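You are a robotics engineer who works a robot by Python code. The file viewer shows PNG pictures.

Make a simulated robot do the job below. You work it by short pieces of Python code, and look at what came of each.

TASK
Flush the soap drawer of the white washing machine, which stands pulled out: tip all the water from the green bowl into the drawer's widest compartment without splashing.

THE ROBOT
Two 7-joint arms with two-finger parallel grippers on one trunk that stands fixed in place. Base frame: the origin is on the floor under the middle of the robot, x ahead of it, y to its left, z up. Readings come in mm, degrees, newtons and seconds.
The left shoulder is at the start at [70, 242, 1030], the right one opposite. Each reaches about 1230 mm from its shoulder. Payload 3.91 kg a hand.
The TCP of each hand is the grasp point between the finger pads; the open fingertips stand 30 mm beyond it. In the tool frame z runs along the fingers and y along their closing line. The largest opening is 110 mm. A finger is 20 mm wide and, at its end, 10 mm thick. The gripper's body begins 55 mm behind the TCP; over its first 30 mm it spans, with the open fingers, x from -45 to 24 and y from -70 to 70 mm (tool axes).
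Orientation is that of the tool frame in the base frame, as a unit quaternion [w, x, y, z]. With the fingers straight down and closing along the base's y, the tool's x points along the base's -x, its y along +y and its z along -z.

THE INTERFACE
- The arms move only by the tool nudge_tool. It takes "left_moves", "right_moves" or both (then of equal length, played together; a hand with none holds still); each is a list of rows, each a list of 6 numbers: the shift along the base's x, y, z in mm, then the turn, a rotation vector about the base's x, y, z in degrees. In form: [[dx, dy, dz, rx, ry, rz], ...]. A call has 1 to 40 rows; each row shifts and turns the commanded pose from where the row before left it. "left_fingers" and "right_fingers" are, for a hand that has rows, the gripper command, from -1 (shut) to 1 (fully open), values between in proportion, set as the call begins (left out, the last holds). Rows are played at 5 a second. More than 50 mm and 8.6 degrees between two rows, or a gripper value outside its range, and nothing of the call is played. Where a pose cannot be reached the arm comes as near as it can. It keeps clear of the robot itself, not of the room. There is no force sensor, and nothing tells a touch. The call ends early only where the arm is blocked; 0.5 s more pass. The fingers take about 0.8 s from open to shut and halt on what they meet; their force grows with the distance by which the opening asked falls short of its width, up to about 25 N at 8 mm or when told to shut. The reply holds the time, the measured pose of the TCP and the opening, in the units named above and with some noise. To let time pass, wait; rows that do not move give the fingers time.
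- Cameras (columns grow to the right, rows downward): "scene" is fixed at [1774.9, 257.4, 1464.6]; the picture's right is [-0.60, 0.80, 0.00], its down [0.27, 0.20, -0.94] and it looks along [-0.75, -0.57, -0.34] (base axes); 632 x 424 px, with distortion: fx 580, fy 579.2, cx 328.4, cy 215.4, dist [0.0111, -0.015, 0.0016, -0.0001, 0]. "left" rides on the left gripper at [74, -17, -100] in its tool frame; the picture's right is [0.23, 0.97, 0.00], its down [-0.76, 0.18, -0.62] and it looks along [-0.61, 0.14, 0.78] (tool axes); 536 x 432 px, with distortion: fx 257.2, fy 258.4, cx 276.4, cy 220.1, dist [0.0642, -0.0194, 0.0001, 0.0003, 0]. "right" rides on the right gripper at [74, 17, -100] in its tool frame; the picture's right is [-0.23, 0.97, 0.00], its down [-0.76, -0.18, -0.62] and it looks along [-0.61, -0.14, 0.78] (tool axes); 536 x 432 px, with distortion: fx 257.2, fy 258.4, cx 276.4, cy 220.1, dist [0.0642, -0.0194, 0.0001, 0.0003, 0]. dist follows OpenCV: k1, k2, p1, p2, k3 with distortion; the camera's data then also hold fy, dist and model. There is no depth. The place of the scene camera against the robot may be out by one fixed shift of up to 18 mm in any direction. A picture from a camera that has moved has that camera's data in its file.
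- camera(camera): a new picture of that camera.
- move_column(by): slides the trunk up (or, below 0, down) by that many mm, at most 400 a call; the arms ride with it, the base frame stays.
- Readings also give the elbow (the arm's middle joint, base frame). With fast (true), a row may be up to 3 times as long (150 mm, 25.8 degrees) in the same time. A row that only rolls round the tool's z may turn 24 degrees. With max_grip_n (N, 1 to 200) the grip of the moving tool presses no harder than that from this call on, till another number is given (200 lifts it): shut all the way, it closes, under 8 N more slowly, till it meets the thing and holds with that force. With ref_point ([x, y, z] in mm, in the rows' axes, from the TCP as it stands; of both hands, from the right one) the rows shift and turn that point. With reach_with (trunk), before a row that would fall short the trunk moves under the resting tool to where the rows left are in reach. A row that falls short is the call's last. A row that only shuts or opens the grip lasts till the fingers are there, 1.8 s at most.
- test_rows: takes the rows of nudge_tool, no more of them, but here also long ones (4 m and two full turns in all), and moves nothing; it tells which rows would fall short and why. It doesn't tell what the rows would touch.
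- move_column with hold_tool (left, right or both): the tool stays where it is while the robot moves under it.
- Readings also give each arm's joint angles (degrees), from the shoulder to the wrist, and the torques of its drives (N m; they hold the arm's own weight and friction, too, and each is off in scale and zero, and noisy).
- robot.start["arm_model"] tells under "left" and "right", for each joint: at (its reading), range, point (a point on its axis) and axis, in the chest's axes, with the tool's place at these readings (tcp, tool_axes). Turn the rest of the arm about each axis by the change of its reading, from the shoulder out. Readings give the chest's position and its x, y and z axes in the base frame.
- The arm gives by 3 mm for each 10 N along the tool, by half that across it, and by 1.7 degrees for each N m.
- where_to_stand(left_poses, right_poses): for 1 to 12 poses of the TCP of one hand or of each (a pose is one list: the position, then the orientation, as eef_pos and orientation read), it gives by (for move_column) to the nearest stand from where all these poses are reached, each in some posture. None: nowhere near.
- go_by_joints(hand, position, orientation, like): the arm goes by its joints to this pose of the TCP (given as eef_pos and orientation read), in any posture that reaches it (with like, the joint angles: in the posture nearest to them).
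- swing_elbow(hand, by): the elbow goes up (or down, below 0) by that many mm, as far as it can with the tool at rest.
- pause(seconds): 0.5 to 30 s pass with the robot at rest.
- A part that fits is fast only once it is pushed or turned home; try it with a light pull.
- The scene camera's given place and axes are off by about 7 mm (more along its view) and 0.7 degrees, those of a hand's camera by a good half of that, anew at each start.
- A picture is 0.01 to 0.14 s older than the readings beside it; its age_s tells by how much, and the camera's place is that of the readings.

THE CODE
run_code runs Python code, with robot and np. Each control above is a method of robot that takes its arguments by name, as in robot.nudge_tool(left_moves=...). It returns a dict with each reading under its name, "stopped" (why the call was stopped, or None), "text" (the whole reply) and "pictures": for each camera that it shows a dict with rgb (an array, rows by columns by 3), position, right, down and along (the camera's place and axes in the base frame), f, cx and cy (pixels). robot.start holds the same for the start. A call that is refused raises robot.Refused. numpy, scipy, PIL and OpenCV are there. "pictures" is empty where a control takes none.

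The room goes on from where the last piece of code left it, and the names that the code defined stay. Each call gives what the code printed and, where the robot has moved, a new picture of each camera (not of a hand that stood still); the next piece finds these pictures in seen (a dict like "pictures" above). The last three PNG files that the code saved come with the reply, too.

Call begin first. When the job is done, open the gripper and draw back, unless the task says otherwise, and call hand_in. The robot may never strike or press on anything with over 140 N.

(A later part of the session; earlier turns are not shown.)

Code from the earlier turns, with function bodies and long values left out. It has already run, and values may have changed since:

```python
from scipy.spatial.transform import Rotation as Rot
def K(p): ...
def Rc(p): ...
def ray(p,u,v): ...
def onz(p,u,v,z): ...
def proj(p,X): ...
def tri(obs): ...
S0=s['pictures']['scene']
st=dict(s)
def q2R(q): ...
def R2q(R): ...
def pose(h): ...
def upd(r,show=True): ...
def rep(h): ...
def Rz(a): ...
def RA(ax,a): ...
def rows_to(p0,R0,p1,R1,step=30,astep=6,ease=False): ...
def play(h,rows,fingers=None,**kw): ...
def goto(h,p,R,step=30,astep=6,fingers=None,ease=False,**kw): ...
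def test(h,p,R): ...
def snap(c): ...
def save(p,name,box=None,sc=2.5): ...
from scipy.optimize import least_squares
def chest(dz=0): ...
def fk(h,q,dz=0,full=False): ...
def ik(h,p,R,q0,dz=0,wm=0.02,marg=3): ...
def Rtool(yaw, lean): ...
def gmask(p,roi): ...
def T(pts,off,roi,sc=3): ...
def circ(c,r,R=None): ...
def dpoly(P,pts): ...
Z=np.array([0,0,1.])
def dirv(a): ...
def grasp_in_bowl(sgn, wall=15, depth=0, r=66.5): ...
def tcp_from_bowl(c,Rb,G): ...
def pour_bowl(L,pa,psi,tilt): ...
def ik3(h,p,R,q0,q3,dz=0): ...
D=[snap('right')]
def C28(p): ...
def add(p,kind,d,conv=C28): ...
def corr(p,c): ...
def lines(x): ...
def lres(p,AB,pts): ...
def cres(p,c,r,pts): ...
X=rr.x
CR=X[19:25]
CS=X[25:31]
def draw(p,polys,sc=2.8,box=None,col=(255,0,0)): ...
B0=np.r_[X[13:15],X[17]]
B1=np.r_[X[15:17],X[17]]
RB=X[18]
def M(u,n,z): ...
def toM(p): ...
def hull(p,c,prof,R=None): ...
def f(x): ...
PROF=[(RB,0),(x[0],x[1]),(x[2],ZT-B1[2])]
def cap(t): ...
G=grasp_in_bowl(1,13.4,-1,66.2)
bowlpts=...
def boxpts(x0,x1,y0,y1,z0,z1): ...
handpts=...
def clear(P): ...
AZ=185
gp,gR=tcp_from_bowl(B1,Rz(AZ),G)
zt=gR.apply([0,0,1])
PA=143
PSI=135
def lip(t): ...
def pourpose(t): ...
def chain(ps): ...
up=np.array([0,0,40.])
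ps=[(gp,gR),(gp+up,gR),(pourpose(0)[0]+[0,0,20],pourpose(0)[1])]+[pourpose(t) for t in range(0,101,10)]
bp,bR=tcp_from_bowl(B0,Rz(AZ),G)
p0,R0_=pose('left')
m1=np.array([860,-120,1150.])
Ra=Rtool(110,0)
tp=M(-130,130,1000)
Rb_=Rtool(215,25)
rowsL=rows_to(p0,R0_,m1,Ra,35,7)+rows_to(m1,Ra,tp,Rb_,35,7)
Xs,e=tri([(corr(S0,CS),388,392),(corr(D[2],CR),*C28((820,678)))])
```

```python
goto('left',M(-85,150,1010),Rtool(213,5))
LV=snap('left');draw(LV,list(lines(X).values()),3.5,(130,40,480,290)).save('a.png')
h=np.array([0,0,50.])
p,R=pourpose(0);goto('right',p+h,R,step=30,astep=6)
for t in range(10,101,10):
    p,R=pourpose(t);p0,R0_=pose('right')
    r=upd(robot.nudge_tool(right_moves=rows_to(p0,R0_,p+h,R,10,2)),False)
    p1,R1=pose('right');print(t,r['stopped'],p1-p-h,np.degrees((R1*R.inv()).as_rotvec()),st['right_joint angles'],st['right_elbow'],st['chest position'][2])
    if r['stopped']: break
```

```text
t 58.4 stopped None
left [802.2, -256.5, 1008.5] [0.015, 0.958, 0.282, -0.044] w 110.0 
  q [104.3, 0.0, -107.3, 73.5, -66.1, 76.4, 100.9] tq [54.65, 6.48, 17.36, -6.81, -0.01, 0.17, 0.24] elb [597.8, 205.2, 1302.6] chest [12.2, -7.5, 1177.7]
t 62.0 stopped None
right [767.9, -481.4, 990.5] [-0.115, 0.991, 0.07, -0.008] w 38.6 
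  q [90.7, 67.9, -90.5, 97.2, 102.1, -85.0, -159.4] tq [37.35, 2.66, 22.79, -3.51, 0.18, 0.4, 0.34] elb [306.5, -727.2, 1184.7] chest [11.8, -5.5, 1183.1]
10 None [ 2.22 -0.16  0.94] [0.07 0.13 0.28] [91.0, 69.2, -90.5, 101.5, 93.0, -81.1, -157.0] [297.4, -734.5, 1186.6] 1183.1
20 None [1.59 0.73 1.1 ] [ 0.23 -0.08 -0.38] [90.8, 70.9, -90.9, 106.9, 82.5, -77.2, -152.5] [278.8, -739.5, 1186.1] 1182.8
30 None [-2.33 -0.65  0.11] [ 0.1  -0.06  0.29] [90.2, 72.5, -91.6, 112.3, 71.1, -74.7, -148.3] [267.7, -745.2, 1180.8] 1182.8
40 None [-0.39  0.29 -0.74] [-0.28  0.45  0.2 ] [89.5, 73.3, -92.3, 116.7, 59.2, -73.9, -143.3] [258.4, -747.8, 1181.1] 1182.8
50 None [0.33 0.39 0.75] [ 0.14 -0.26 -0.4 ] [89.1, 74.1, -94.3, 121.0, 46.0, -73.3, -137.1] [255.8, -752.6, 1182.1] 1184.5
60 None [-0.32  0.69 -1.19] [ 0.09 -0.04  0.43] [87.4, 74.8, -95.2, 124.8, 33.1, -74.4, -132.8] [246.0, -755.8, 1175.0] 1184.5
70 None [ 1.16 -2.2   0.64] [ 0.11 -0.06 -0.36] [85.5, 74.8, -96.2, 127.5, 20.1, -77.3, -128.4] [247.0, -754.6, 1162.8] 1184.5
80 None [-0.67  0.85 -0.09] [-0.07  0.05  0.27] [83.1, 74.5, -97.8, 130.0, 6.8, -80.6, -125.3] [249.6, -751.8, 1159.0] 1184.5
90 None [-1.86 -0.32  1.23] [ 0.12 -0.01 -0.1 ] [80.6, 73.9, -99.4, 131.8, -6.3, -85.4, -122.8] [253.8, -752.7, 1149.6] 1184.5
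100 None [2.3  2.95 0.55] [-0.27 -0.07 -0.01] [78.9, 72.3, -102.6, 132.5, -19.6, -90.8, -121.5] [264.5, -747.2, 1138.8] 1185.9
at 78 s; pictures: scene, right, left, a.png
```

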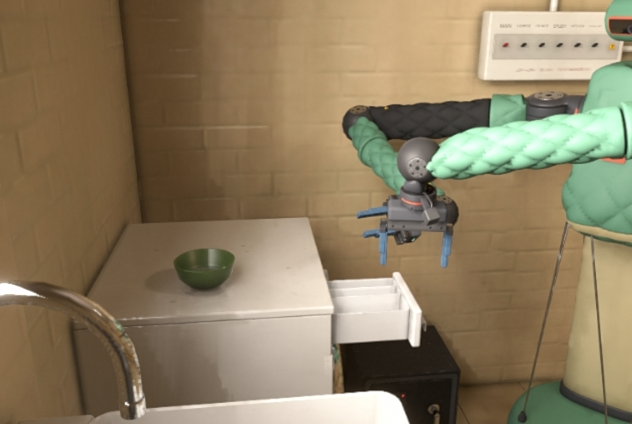

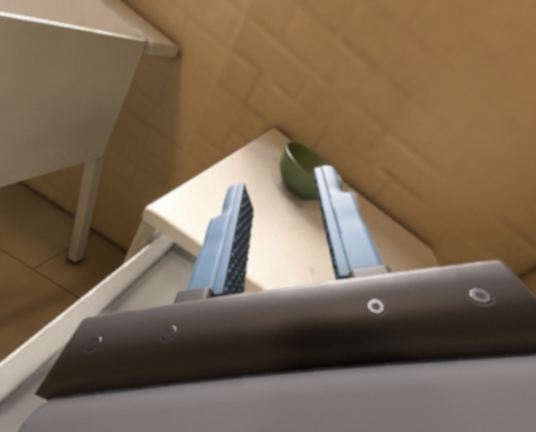

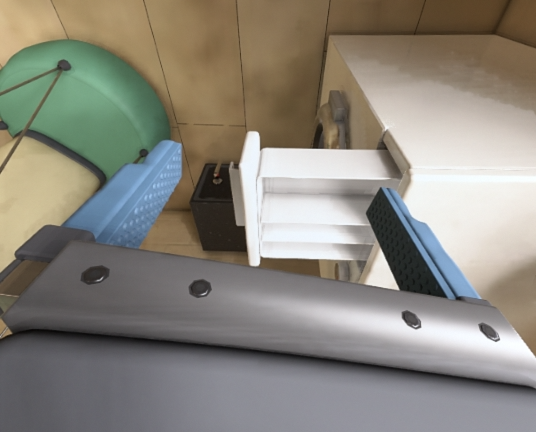

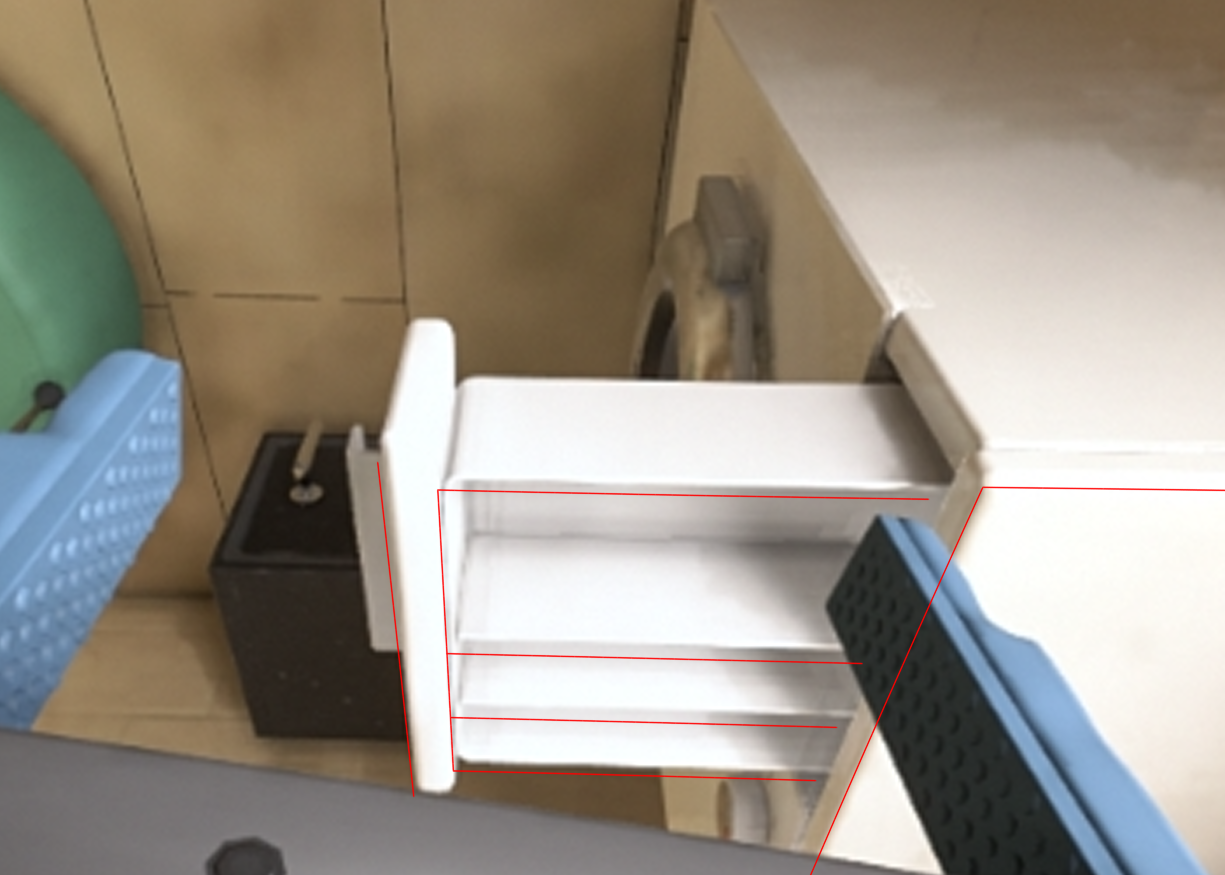

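```python
def path_rows(ps,step=20,astep=5):
    rows=[]
    for a,b in zip(ps[:-1],ps[1:]): rows+=rows_to(a[0],a[1],b[0],b[1],step,astep)
    return rows
ps=[pose('right')]+[(pourpose(t)[0]+h,pourpose(t)[1]) for t in (80,60,40,20,0)]+[(gp-zt*100,gR)]
play('right',path_rows(ps,25,6))
goto('right',gp-zt*45,gR,step=12,fingers=-0.45)
P2=snap('right');draw(corr(P2,CR),[circ(B1,RB),[gp-[0,0,3],gp]],box=(0,0,536,330)).save('a.png')
save(snap('scene'),'b.png',(140,170,300,310),6);print(gp-zt*45)
```

```text
t 85.3 stopped None
right [857.0, -732.0, 1018.4] [-0.086, 0.733, -0.67, 0.078] w 38.6 
  q [91.5, 68.6, -88.6, 73.4, 89.5, -78.9, -90.3] tq [39.1, 0.72, 21.07, -2.28, -0.12, 0.38, 0.23] elb [302.7, -734.2, 1193.7] chest [12.8, -6.6, 1184.5]
t 86.9 stopped None
right [870.2, -728.8, 964.5] [-0.086, 0.732, -0.671, 0.077] w 30.2 
  q [87.3, 67.1, -88.4, 71.5, 89.3, -75.0, -90.6] tq [40.47, 6.75, 21.81, -2.21, -0.2, 0.51, 0.46] elb [310.8, -726.3, 1175.1] chest [13.0, -6.3, 1184.6]
[ 870.9  -727.95  966.09]
at 87 s; pictures: scene, right, a.png, b.png
```

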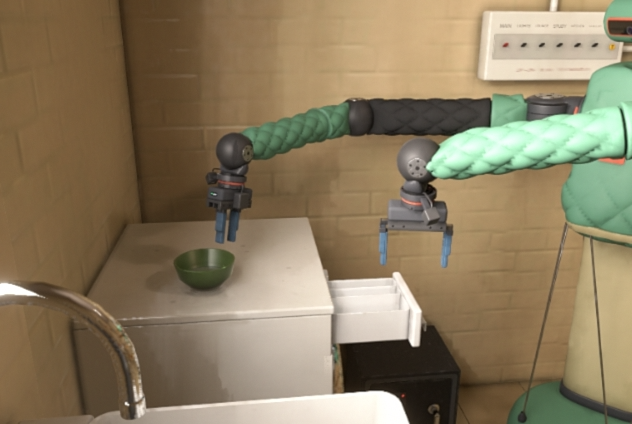

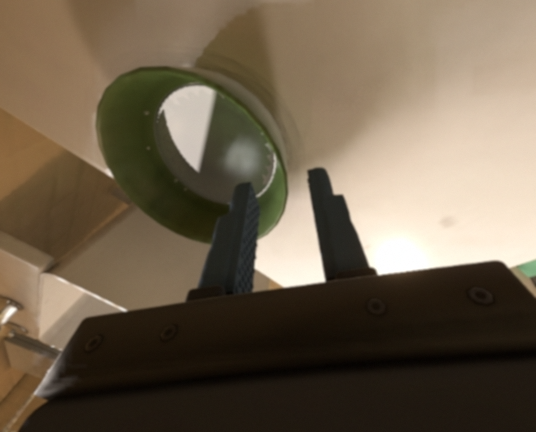

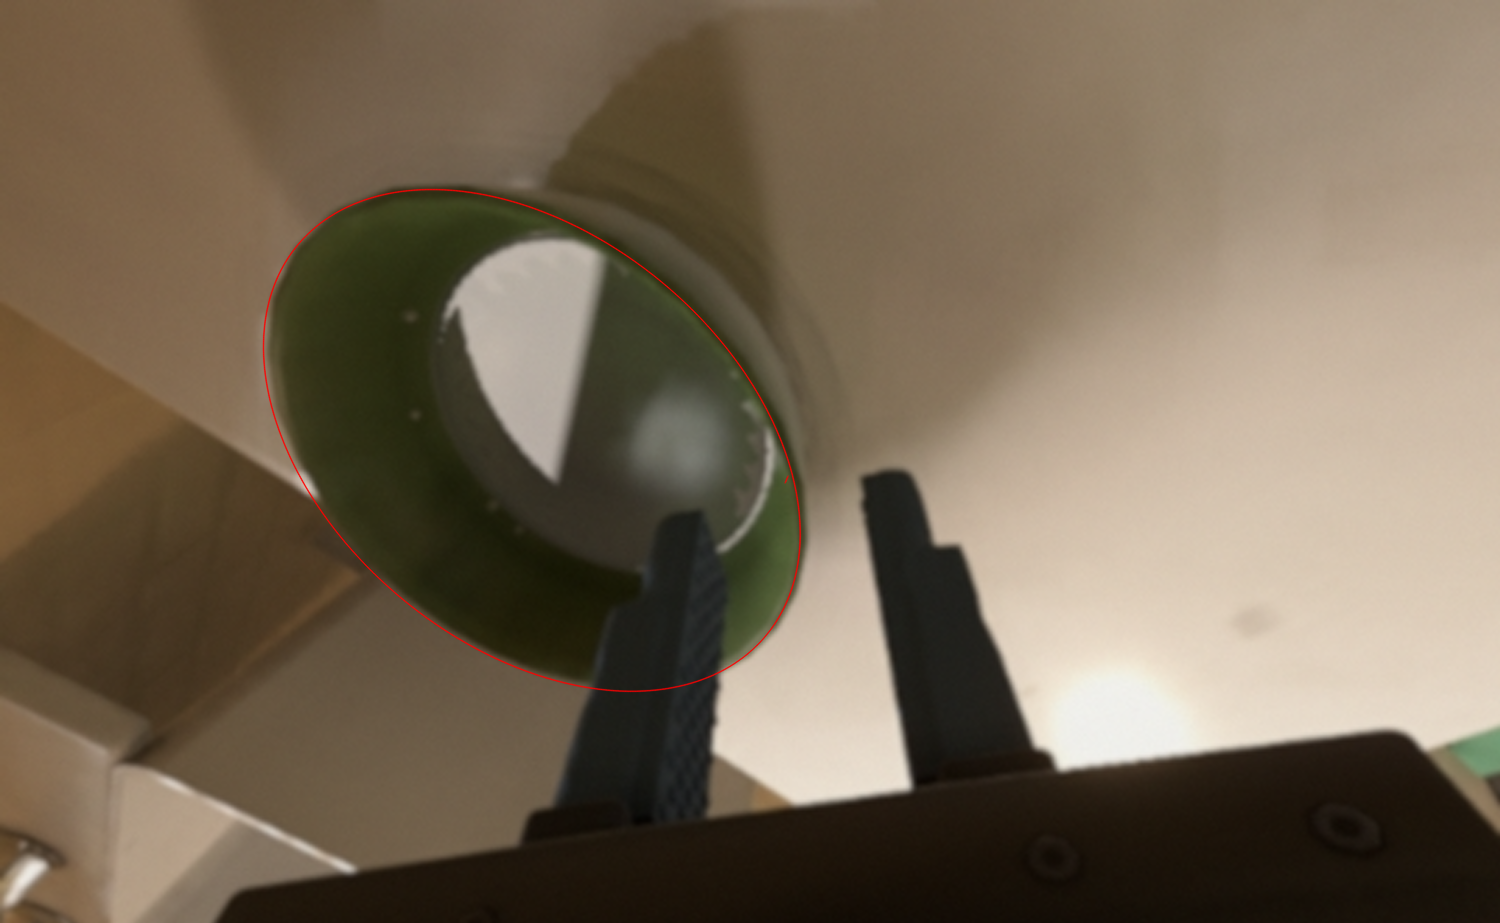

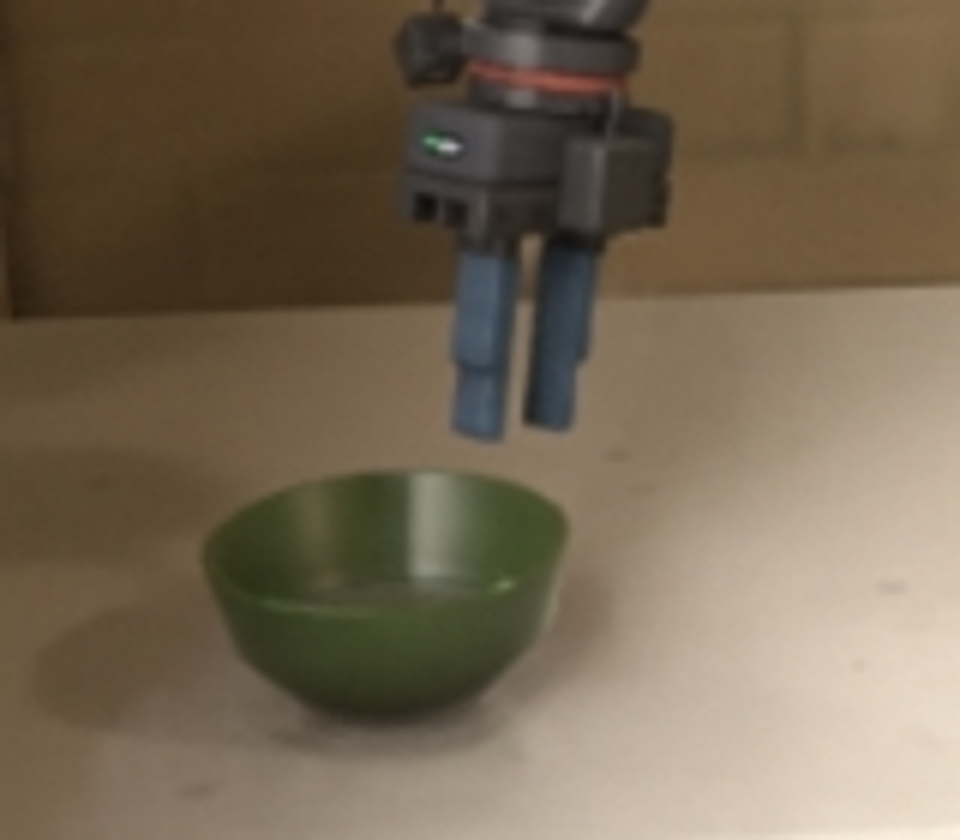

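```python
goto('right',gp,gR,step=6,ease=True);print(gp)
P3=snap('right');draw(corr(P3,CR),[circ(B1,RB),[gp-[0,0,3],gp]],box=(0,0,536,330)).save('a.png')
save(snap('scene'),'b.png',(140,170,300,310),6)
```

```text
t 89.5 stopped None
right [881.6, -726.0, 923.8] [-0.085, 0.731, -0.672, 0.079] w 30.2 
  q [83.9, 65.4, -88.6, 69.3, 88.8, -71.3, -91.0] tq [40.72, 7.53, 20.83, -2.32, -0.16, 0.39, 0.26] elb [328.0, -719.7, 1160.4] chest [12.6, -7.6, 1189.2]
[ 881.29 -727.04  922.31]
at 90 s; pictures: scene, right, a.png, b.png
```

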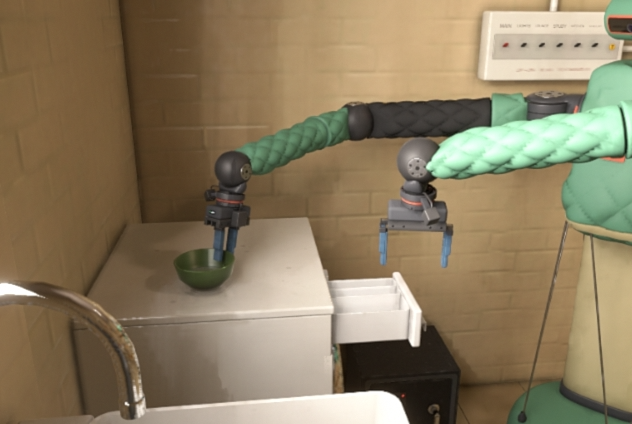

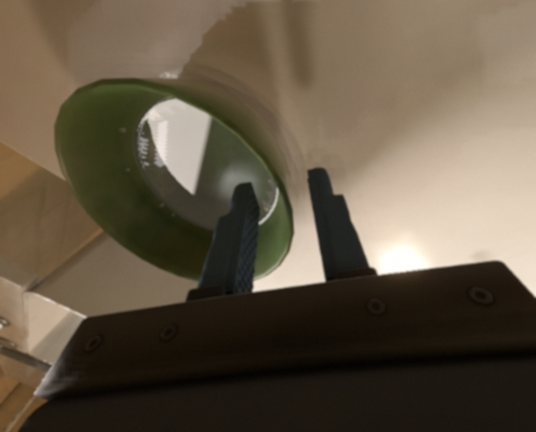

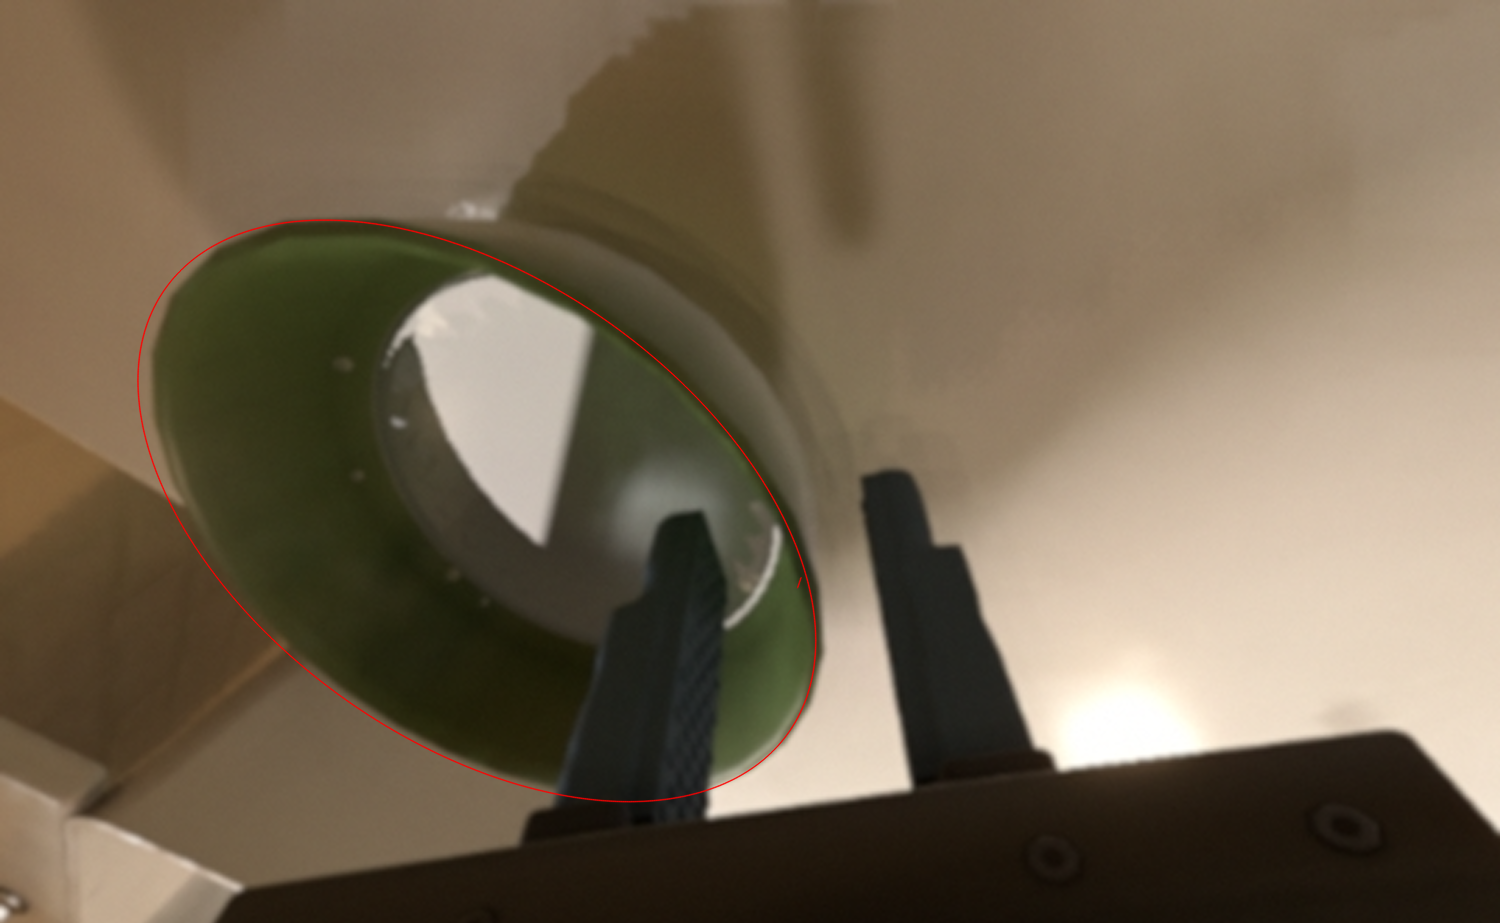

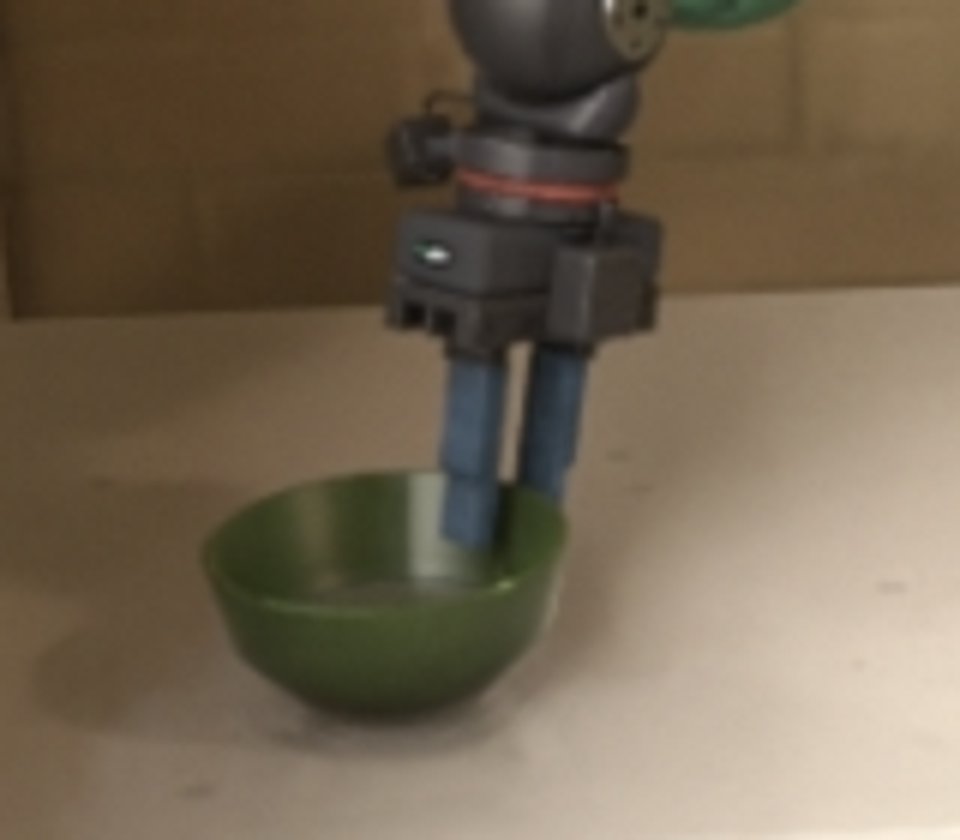

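```python
play('right',[[float(v) for v in np.r_[zt*1.5,0,0,0]]]*2+[[0]*6]*2,fingers=-0.76)
play('right',[[0]*6]*5,fingers=-1)
GRASP=pose('right')
P4=snap('right');draw(corr(P4,CR),[circ(B1,RB)],box=(0,0,536,330)).save('a.png')
save(snap('scene'),'b.png',(140,170,300,310),6)
```

```text
t 90.5 stopped None
right [883.4, -723.6, 921.4] [-0.086, 0.731, -0.672, 0.078] w 13.3 
  q [83.7, 65.3, -88.5, 69.2, 88.9, -71.1, -91.0] tq [40.22, 7.41, 20.3, -2.09, -0.19, 0.53, 0.4] elb [328.5, -716.5, 1163.9] chest [12.6, -7.5, 1189.2]
t 91.9 stopped None
right [883.0, -723.2, 921.4] [-0.086, 0.732, -0.671, 0.076] w 5.4 
  q [83.6, 65.2, -88.4, 68.9, 89.3, -71.4, -91.4] tq [40.52, 7.1, 19.87, -2.64, -0.35, 0.62, 0.49] elb [328.7, -718.2, 1161.9] chest [12.3, -7.5, 1189.2]
at 93 s; pictures: scene, right, a.png, b.png
```

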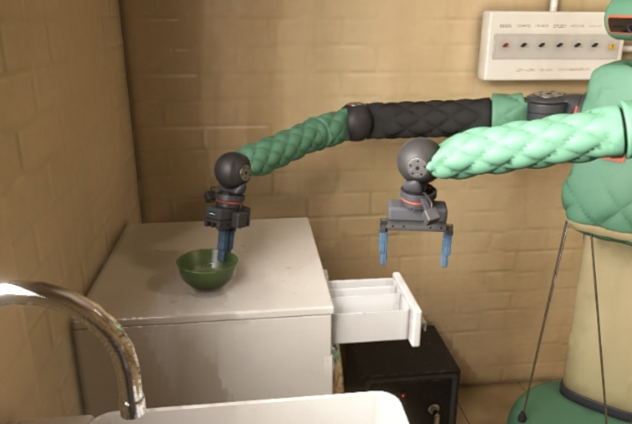

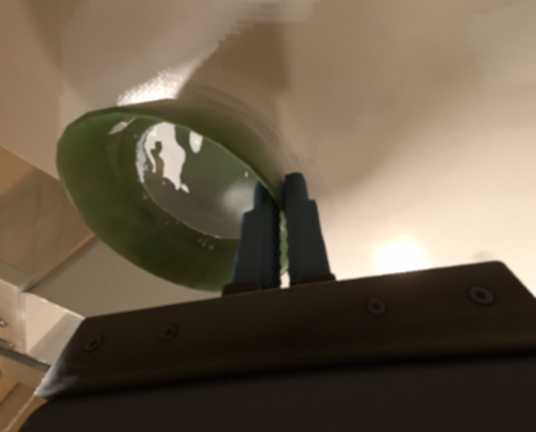

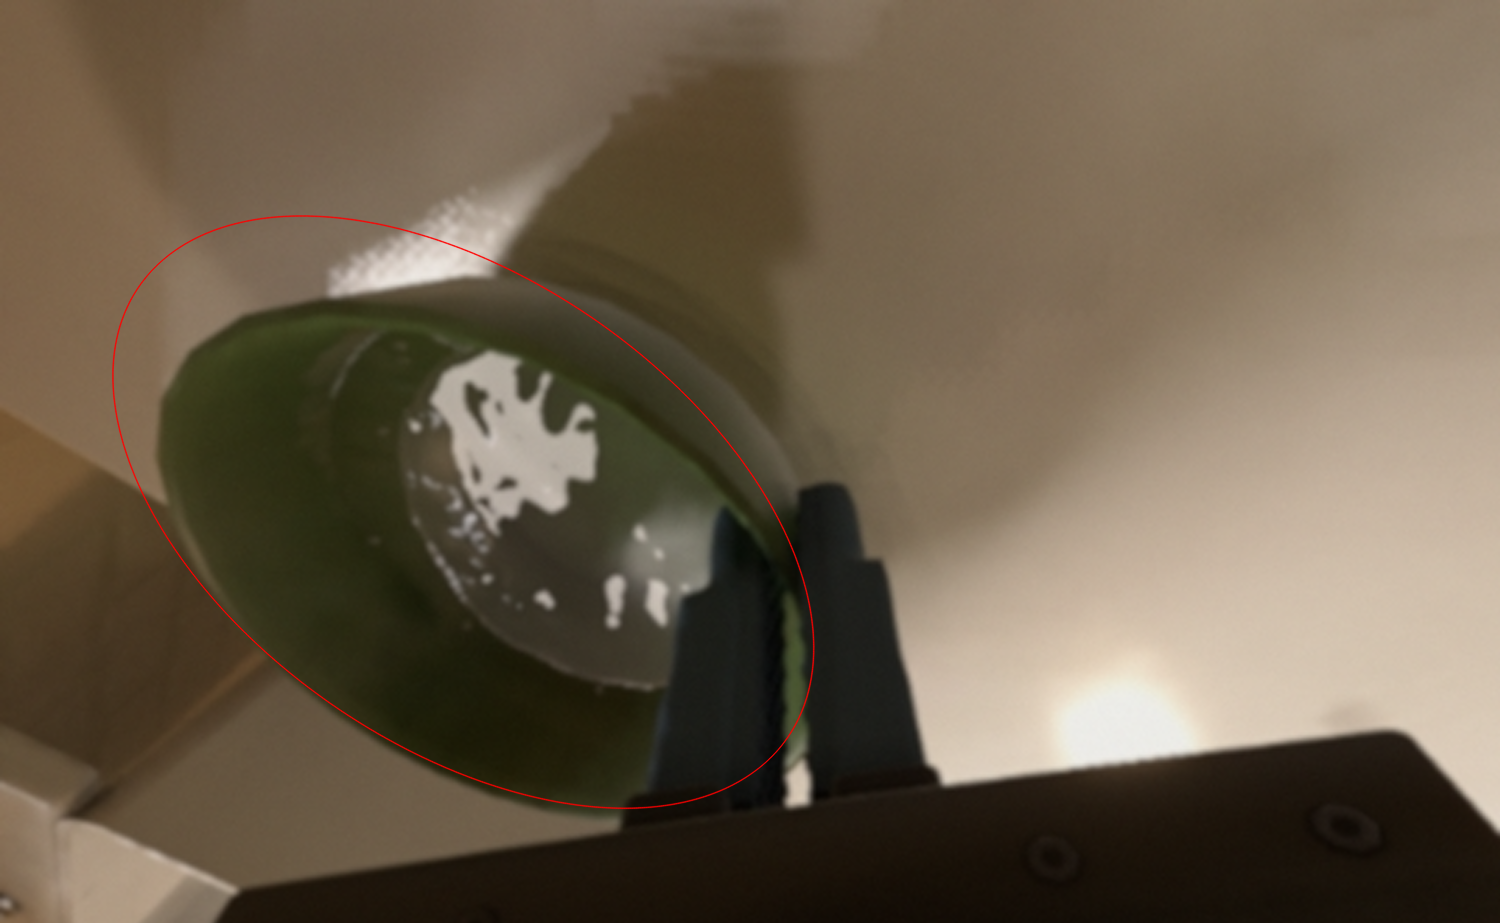

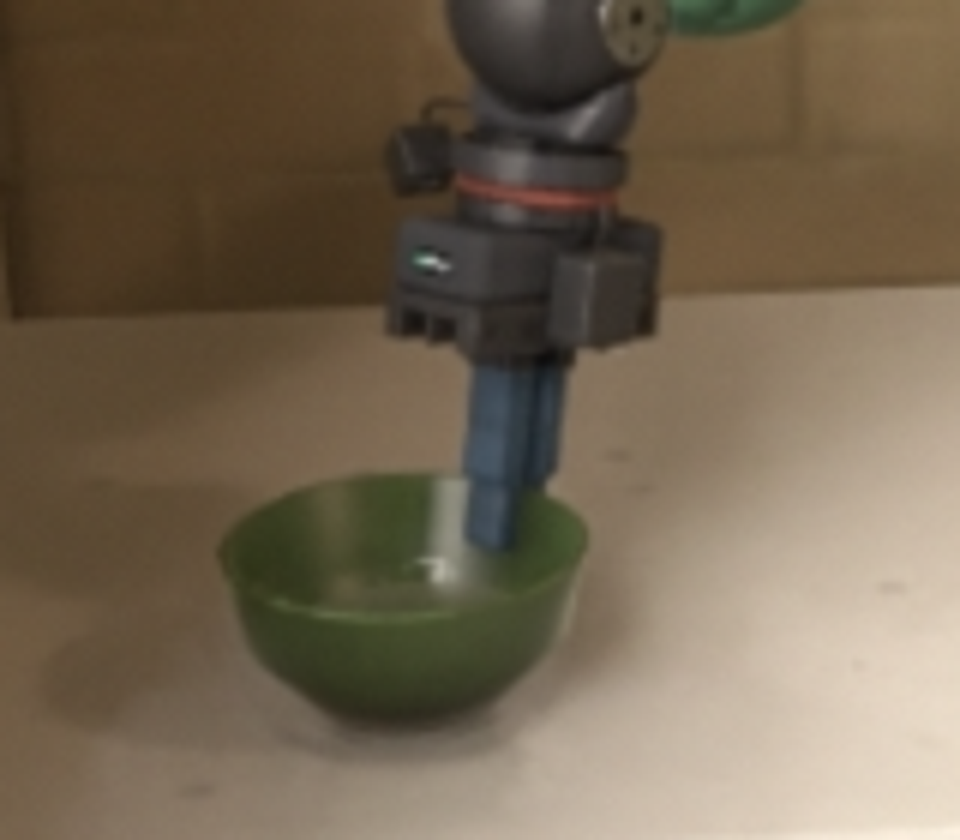

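```python
upd(robot.pause(seconds=3))
P5=snap('right');S5=snap('scene')
p,R=pose('right');goto('right',p+[0,0,30],R,step=3,ease=True)
upd(robot.pause(seconds=2));rep('right')
P6=snap('right');S6=snap('scene');H6=pose('right')
save(P5,'a.png',(30,70,330,320),4);save(P6,'b.png',(30,70,330,320),4);save(S6,'c.png',(160,220,260,300),10)
```

```text
t 98.1 stopped None
t 102.0 stopped None
right [882.3, -722.9, 950.7] [-0.086, 0.732, -0.671, 0.081] w 5.3 
  q [85.1, 65.8, -87.3, 70.0, 88.4, -73.5, -90.7] tq [43.94, 7.16, 22.97, -1.8, -0.21, 0.91, 0.29] elb [328.0, -721.4, 1170.2] chest [13.1, -8.0, 1189.2]
t 104.0 stopped None
right [882.8, -723.4, 950.7] [-0.086, 0.732, -0.671, 0.081] w 5.3 
  q [85.1, 65.7, -87.3, 69.8, 88.4, -73.5, -90.8] tq [43.45, 6.78, 23.12, -1.28, -0.2, 0.96, 0.35] elb [325.5, -720.6, 1170.1] chest [13.1, -8.0, 1189.2]
at 104 s; pictures: scene, right, a.png, b.png, c.png
```

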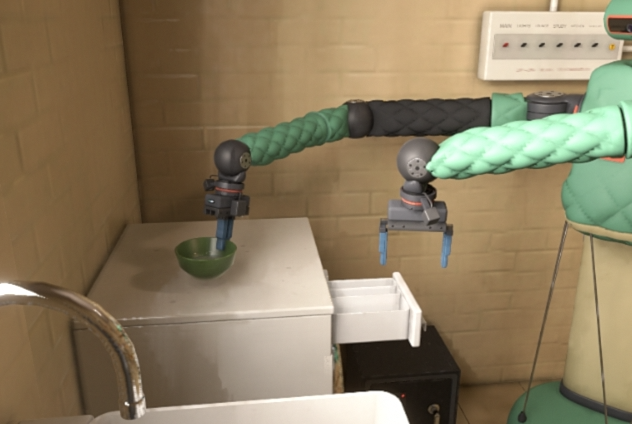

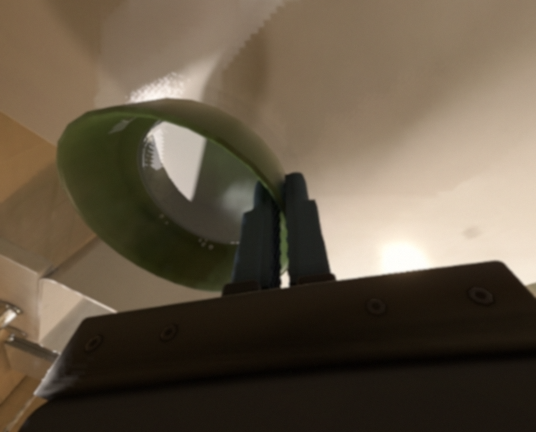

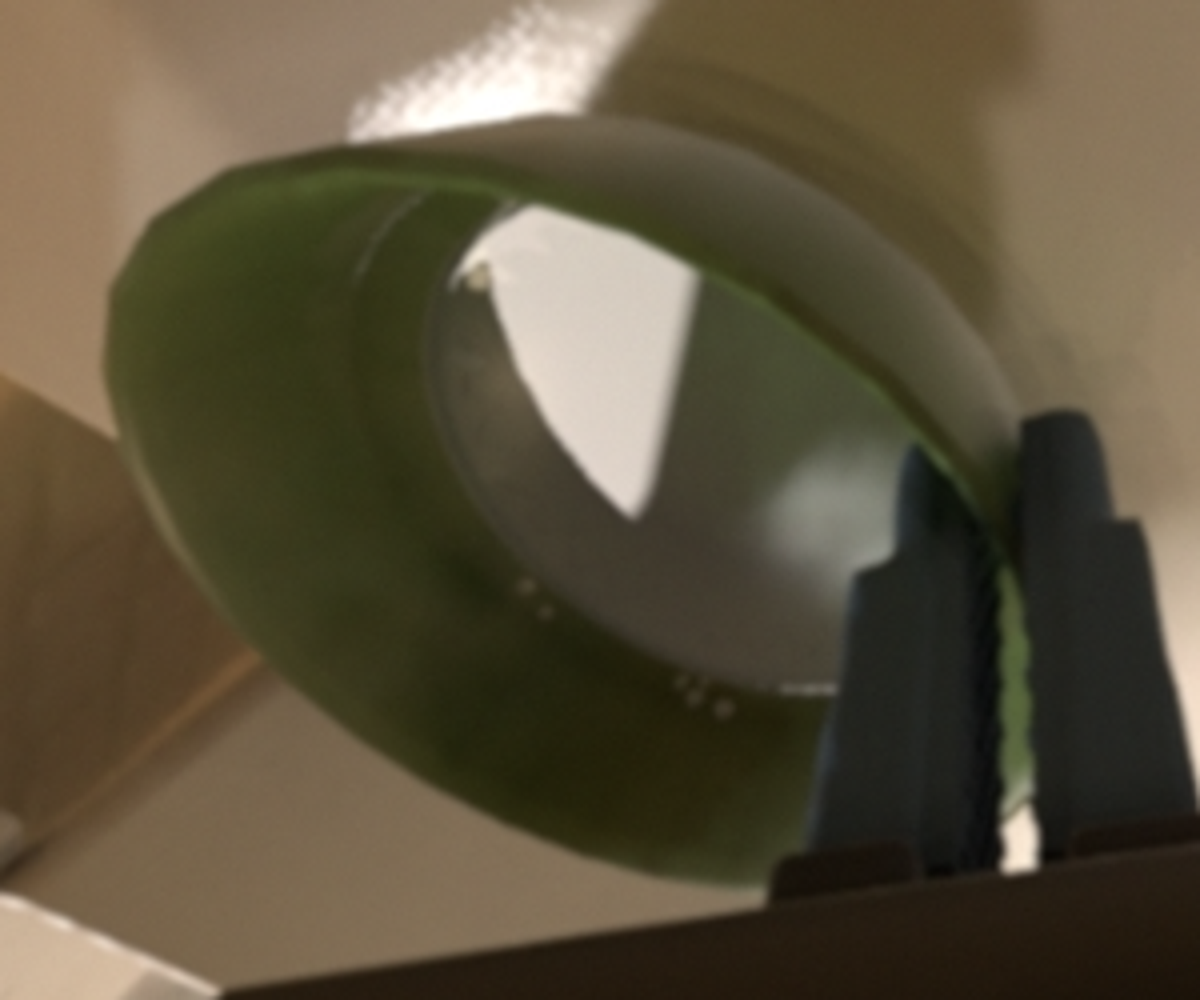

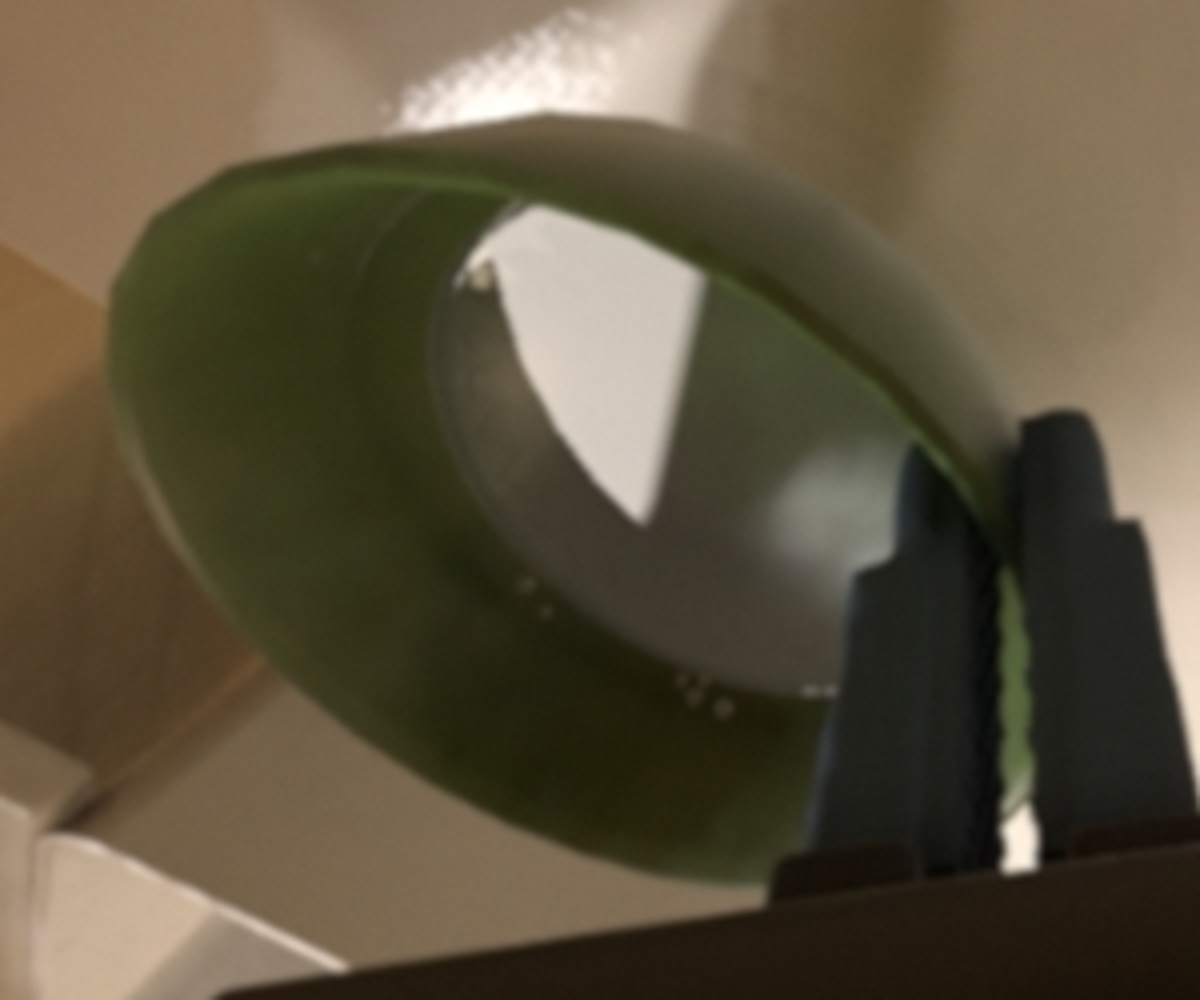

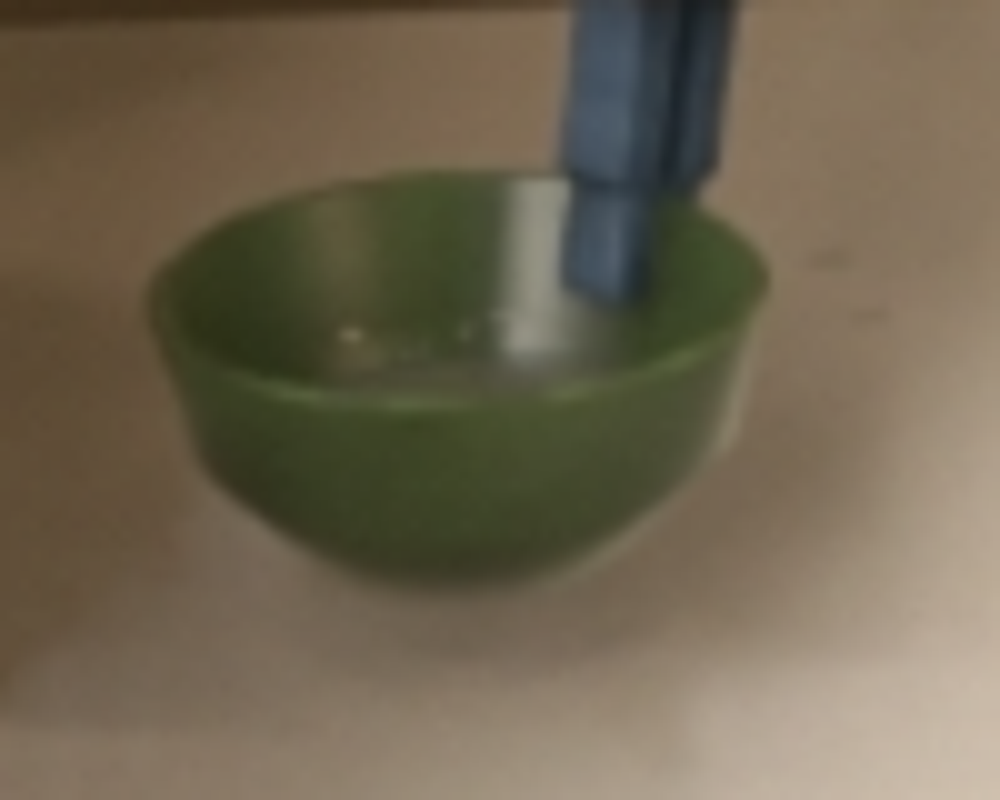

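```python
r6=T([(105,360),(115,290),(155,218),(225,172),(340,147),(460,160),(560,190),(660,228),(760,280),(880,372),(970,470),(1015,570),(1033,700),(1030,795),(760,884),(660,876),(560,845),(440,785),(330,715),(230,625),(160,525),(120,440)],(0,0),(30,70),4)
k6=T([(440,132),(545,112),(640,120),(740,152),(840,205),(930,283),(990,365)],(0,0),(30,70),4)
rs=T([(148,300),(200,235),(300,190),(450,170),(700,207),(750,245),(770,280),(735,335),(620,388),(470,410),(330,402),(220,370)],(0,0),(160,220),10)
ks=T([(175,390),(205,480),(280,535),(360,580),(450,592),(560,572),(650,515),(730,445),(752,360)],(0,0),(160,220),10)
def f(x):
    R=Rot.from_rotvec(np.radians([x[3],x[4],0]));c=x[:3];a=corr(P6,CR);b=corr(S6,CS)
    return np.r_[.5*dpoly(proj(a,circ(c,RB-.4,R)),r6),.3*dpoly(hull(a,c,PROF,R),k6),dpoly(proj(b,circ(c,RB,R)),rs),.5*dpoly(hull(b,c,PROF,R),ks)]
rr=least_squares(f,np.r_[B1+[0,0,30],0,0]);x=rr.x;print(x,rr.fun)
cb=x[:3];Rtilt=Rot.from_rotvec(np.radians([x[3],x[4],0]))
v=Rtilt.inv().apply(H6[0]-cb);print('tcp in bowl',v,np.hypot(*v[:2]));az=np.degrees(np.arctan2(v[1],v[0]));print(az)
Rb6=Rtilt*Rz(az);G2=(Rb6.inv().apply(H6[0]-cb),Rb6.inv()*H6[1]);print(G2[0],np.degrees((G2[1]*G[1].inv()).as_rotvec()))
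draw(corr(P6,CR),[circ(cb+Rtilt.apply([0,0,z]),r,Rtilt) for r,z in PROF],4,(30,70,330,320)).save('a.png')
draw(corr(S6,CS),[circ(cb+Rtilt.apply([0,0,z]),r,Rtilt) for r,z in PROF],10,(160,220,260,300)).save('b.png')
```

```text
[ 948.43 -712.23  951.66   -1.94   -0.45] [-0.43 -0.7  -0.32 -0.16  0.24 -0.07 -0.43 -0.01  0.53  0.68  0.86 -0.7
 -2.15  0.73 -1.07 -0.04  0.06 -0.18  0.26  0.46 -0.15 -0.24  0.26 -0.18
  0.09  0.25  0.12  0.12  0.2   0.98  0.75  0.99  0.62  0.27 -0.19  0.2
 -0.08 -0.04 -0.12 -0.31 -0.43 -0.36 -0.4  -0.25 -0.04  0.89  0.68  0.19
 -0.07 -0.1 ]
tcp in bowl [-65.64 -11.14  -0.83] 66.57750212489988
-170.3720722000036
[66.58 -0.   -0.83] [-1.8  -0.03 -4.67]
at 104 s; pictures: a.png, b.png
```

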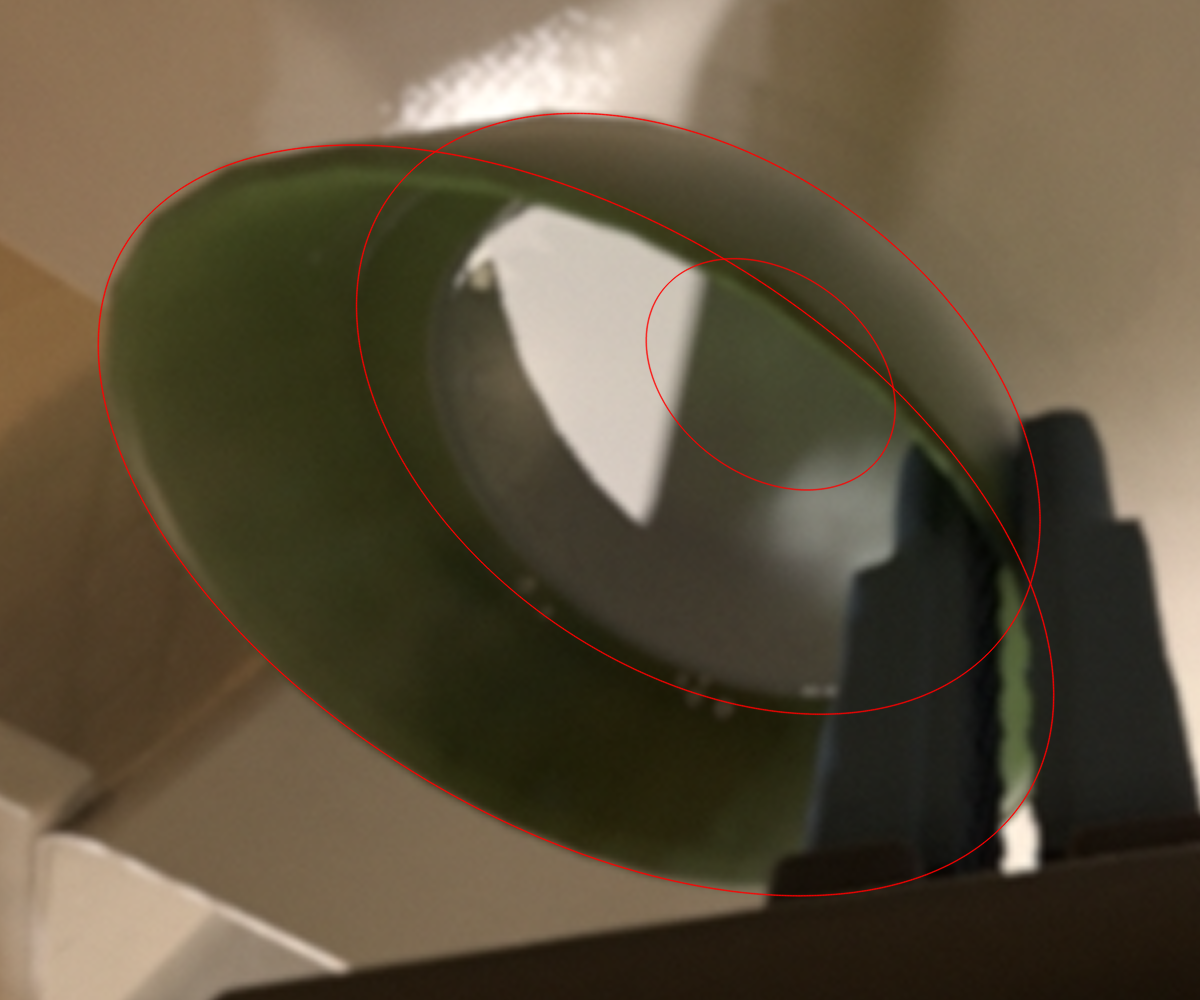

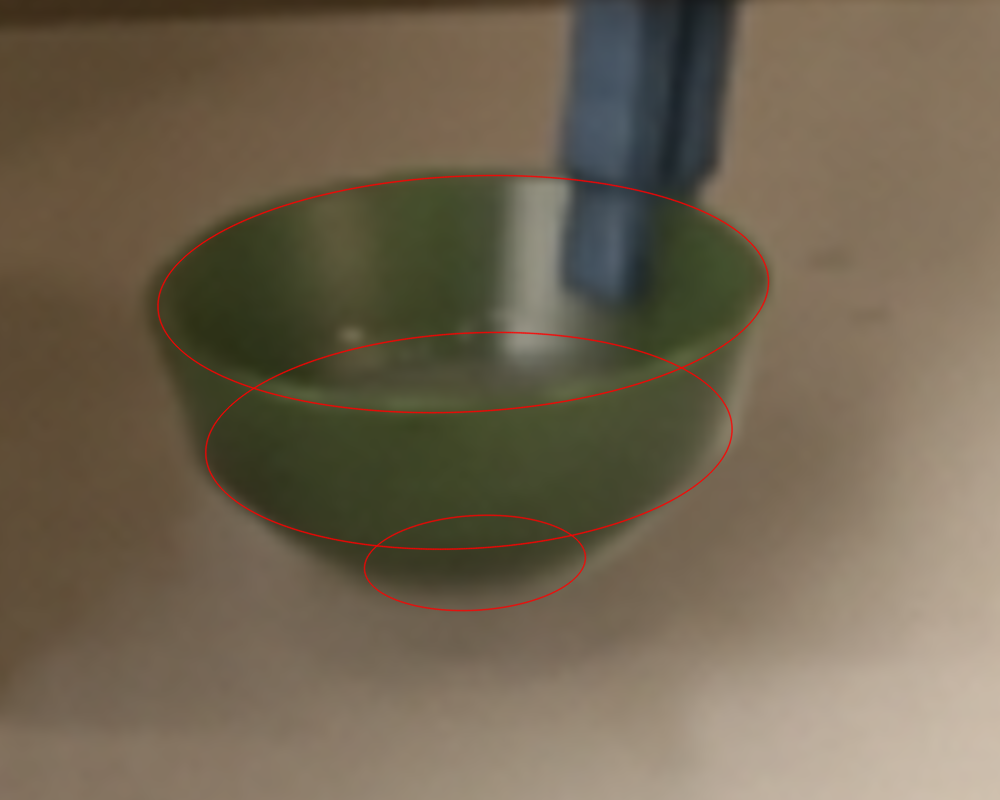

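```python
G=G2
def pourpose(t): return tcp_from_bowl(*pour_bowl(lip(t),PA,PSI,t),G)
def smooth_rows(a,b,n):
    dp=b[0]-a[0];rv=np.degrees((b[1]*a[1].inv()).as_rotvec());t=np.linspace(0,1,n+1);t=t**3*(10-15*t+6*t*t)
    return [[float(v) for v in np.r_[dp*d,rv*d]] for d in np.diff(t)]
tgt=(pourpose(0)[0]+[0,0,20],pourpose(0)[1]);rows=smooth_rows(pose('right'),tgt,40)
t=robot.test_rows(right_moves=rows)['text'];print(t)
if 'every row' in t:
    play('right',rows);upd(robot.pause(seconds=1.5));print(tgt[0]);rep('right')
def bowlnow():
    p,R=pose('right');Rb=R*G[1].inv();return p-Rb.apply(G[0]),Rb
def status():
    c,Rb=bowlnow();P=circ(c,RB,Rb);l=P[np.argmin(P[:,2])]
    print('tilt %.1f'%np.degrees(np.arccos(Rb.apply(Z)[2])),'lip',toM(l),clear(c+Rb.apply(bowlpts)),'w',st['right_gripper_width'])
def views(ov=True):
    c,Rb=bowlnow();cs=[circ(c,RB,Rb)] if ov else []
    a=snap('left');b=snap('right');s_=snap('scene')
    draw(a,[],4,(190,110,450,320)).save('a.png');draw(corr(b,CR),cs,3,(20,50,420,330)).save('b.png');draw(corr(s_,CS),cs,7,(300,215,450,350)).save('c.png')
    return a,b,s_
status();vw=views()
```

```text
every row is in reach
t 112.1 stopped None
right [768.7, -482.9, 960.1] [-0.114, 0.993, 0.023, -0.018] w 5.1 
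  q [83.8, 67.6, -85.6, 96.6, 99.5, -84.5, -154.6] tq [40.39, 6.72, 24.23, -2.46, 0.51, 0.48, 0.29] elb [305.8, -727.3, 1166.4] chest [13.0, -6.0, 1189.0]
t 113.6 stopped None
[ 768.01 -481.53  959.17]
right [768.7, -482.9, 960.0] [-0.114, 0.993, 0.023, -0.018] w 5.1 
  q [83.8, 67.6, -85.6, 96.6, 99.6, -84.5, -154.6] tq [40.62, 7.49, 24.53, -1.99, 0.47, 0.35, 0.32] elb [305.8, -727.3, 1166.4] chest [13.0, -6.1, 1189.0]
tilt 0.2 lip [ 26.24 127.24 960.46] ('mach', 51.1) w 5.1
at 114 s; pictures: scene, right, a.png, b.png, c.png
```

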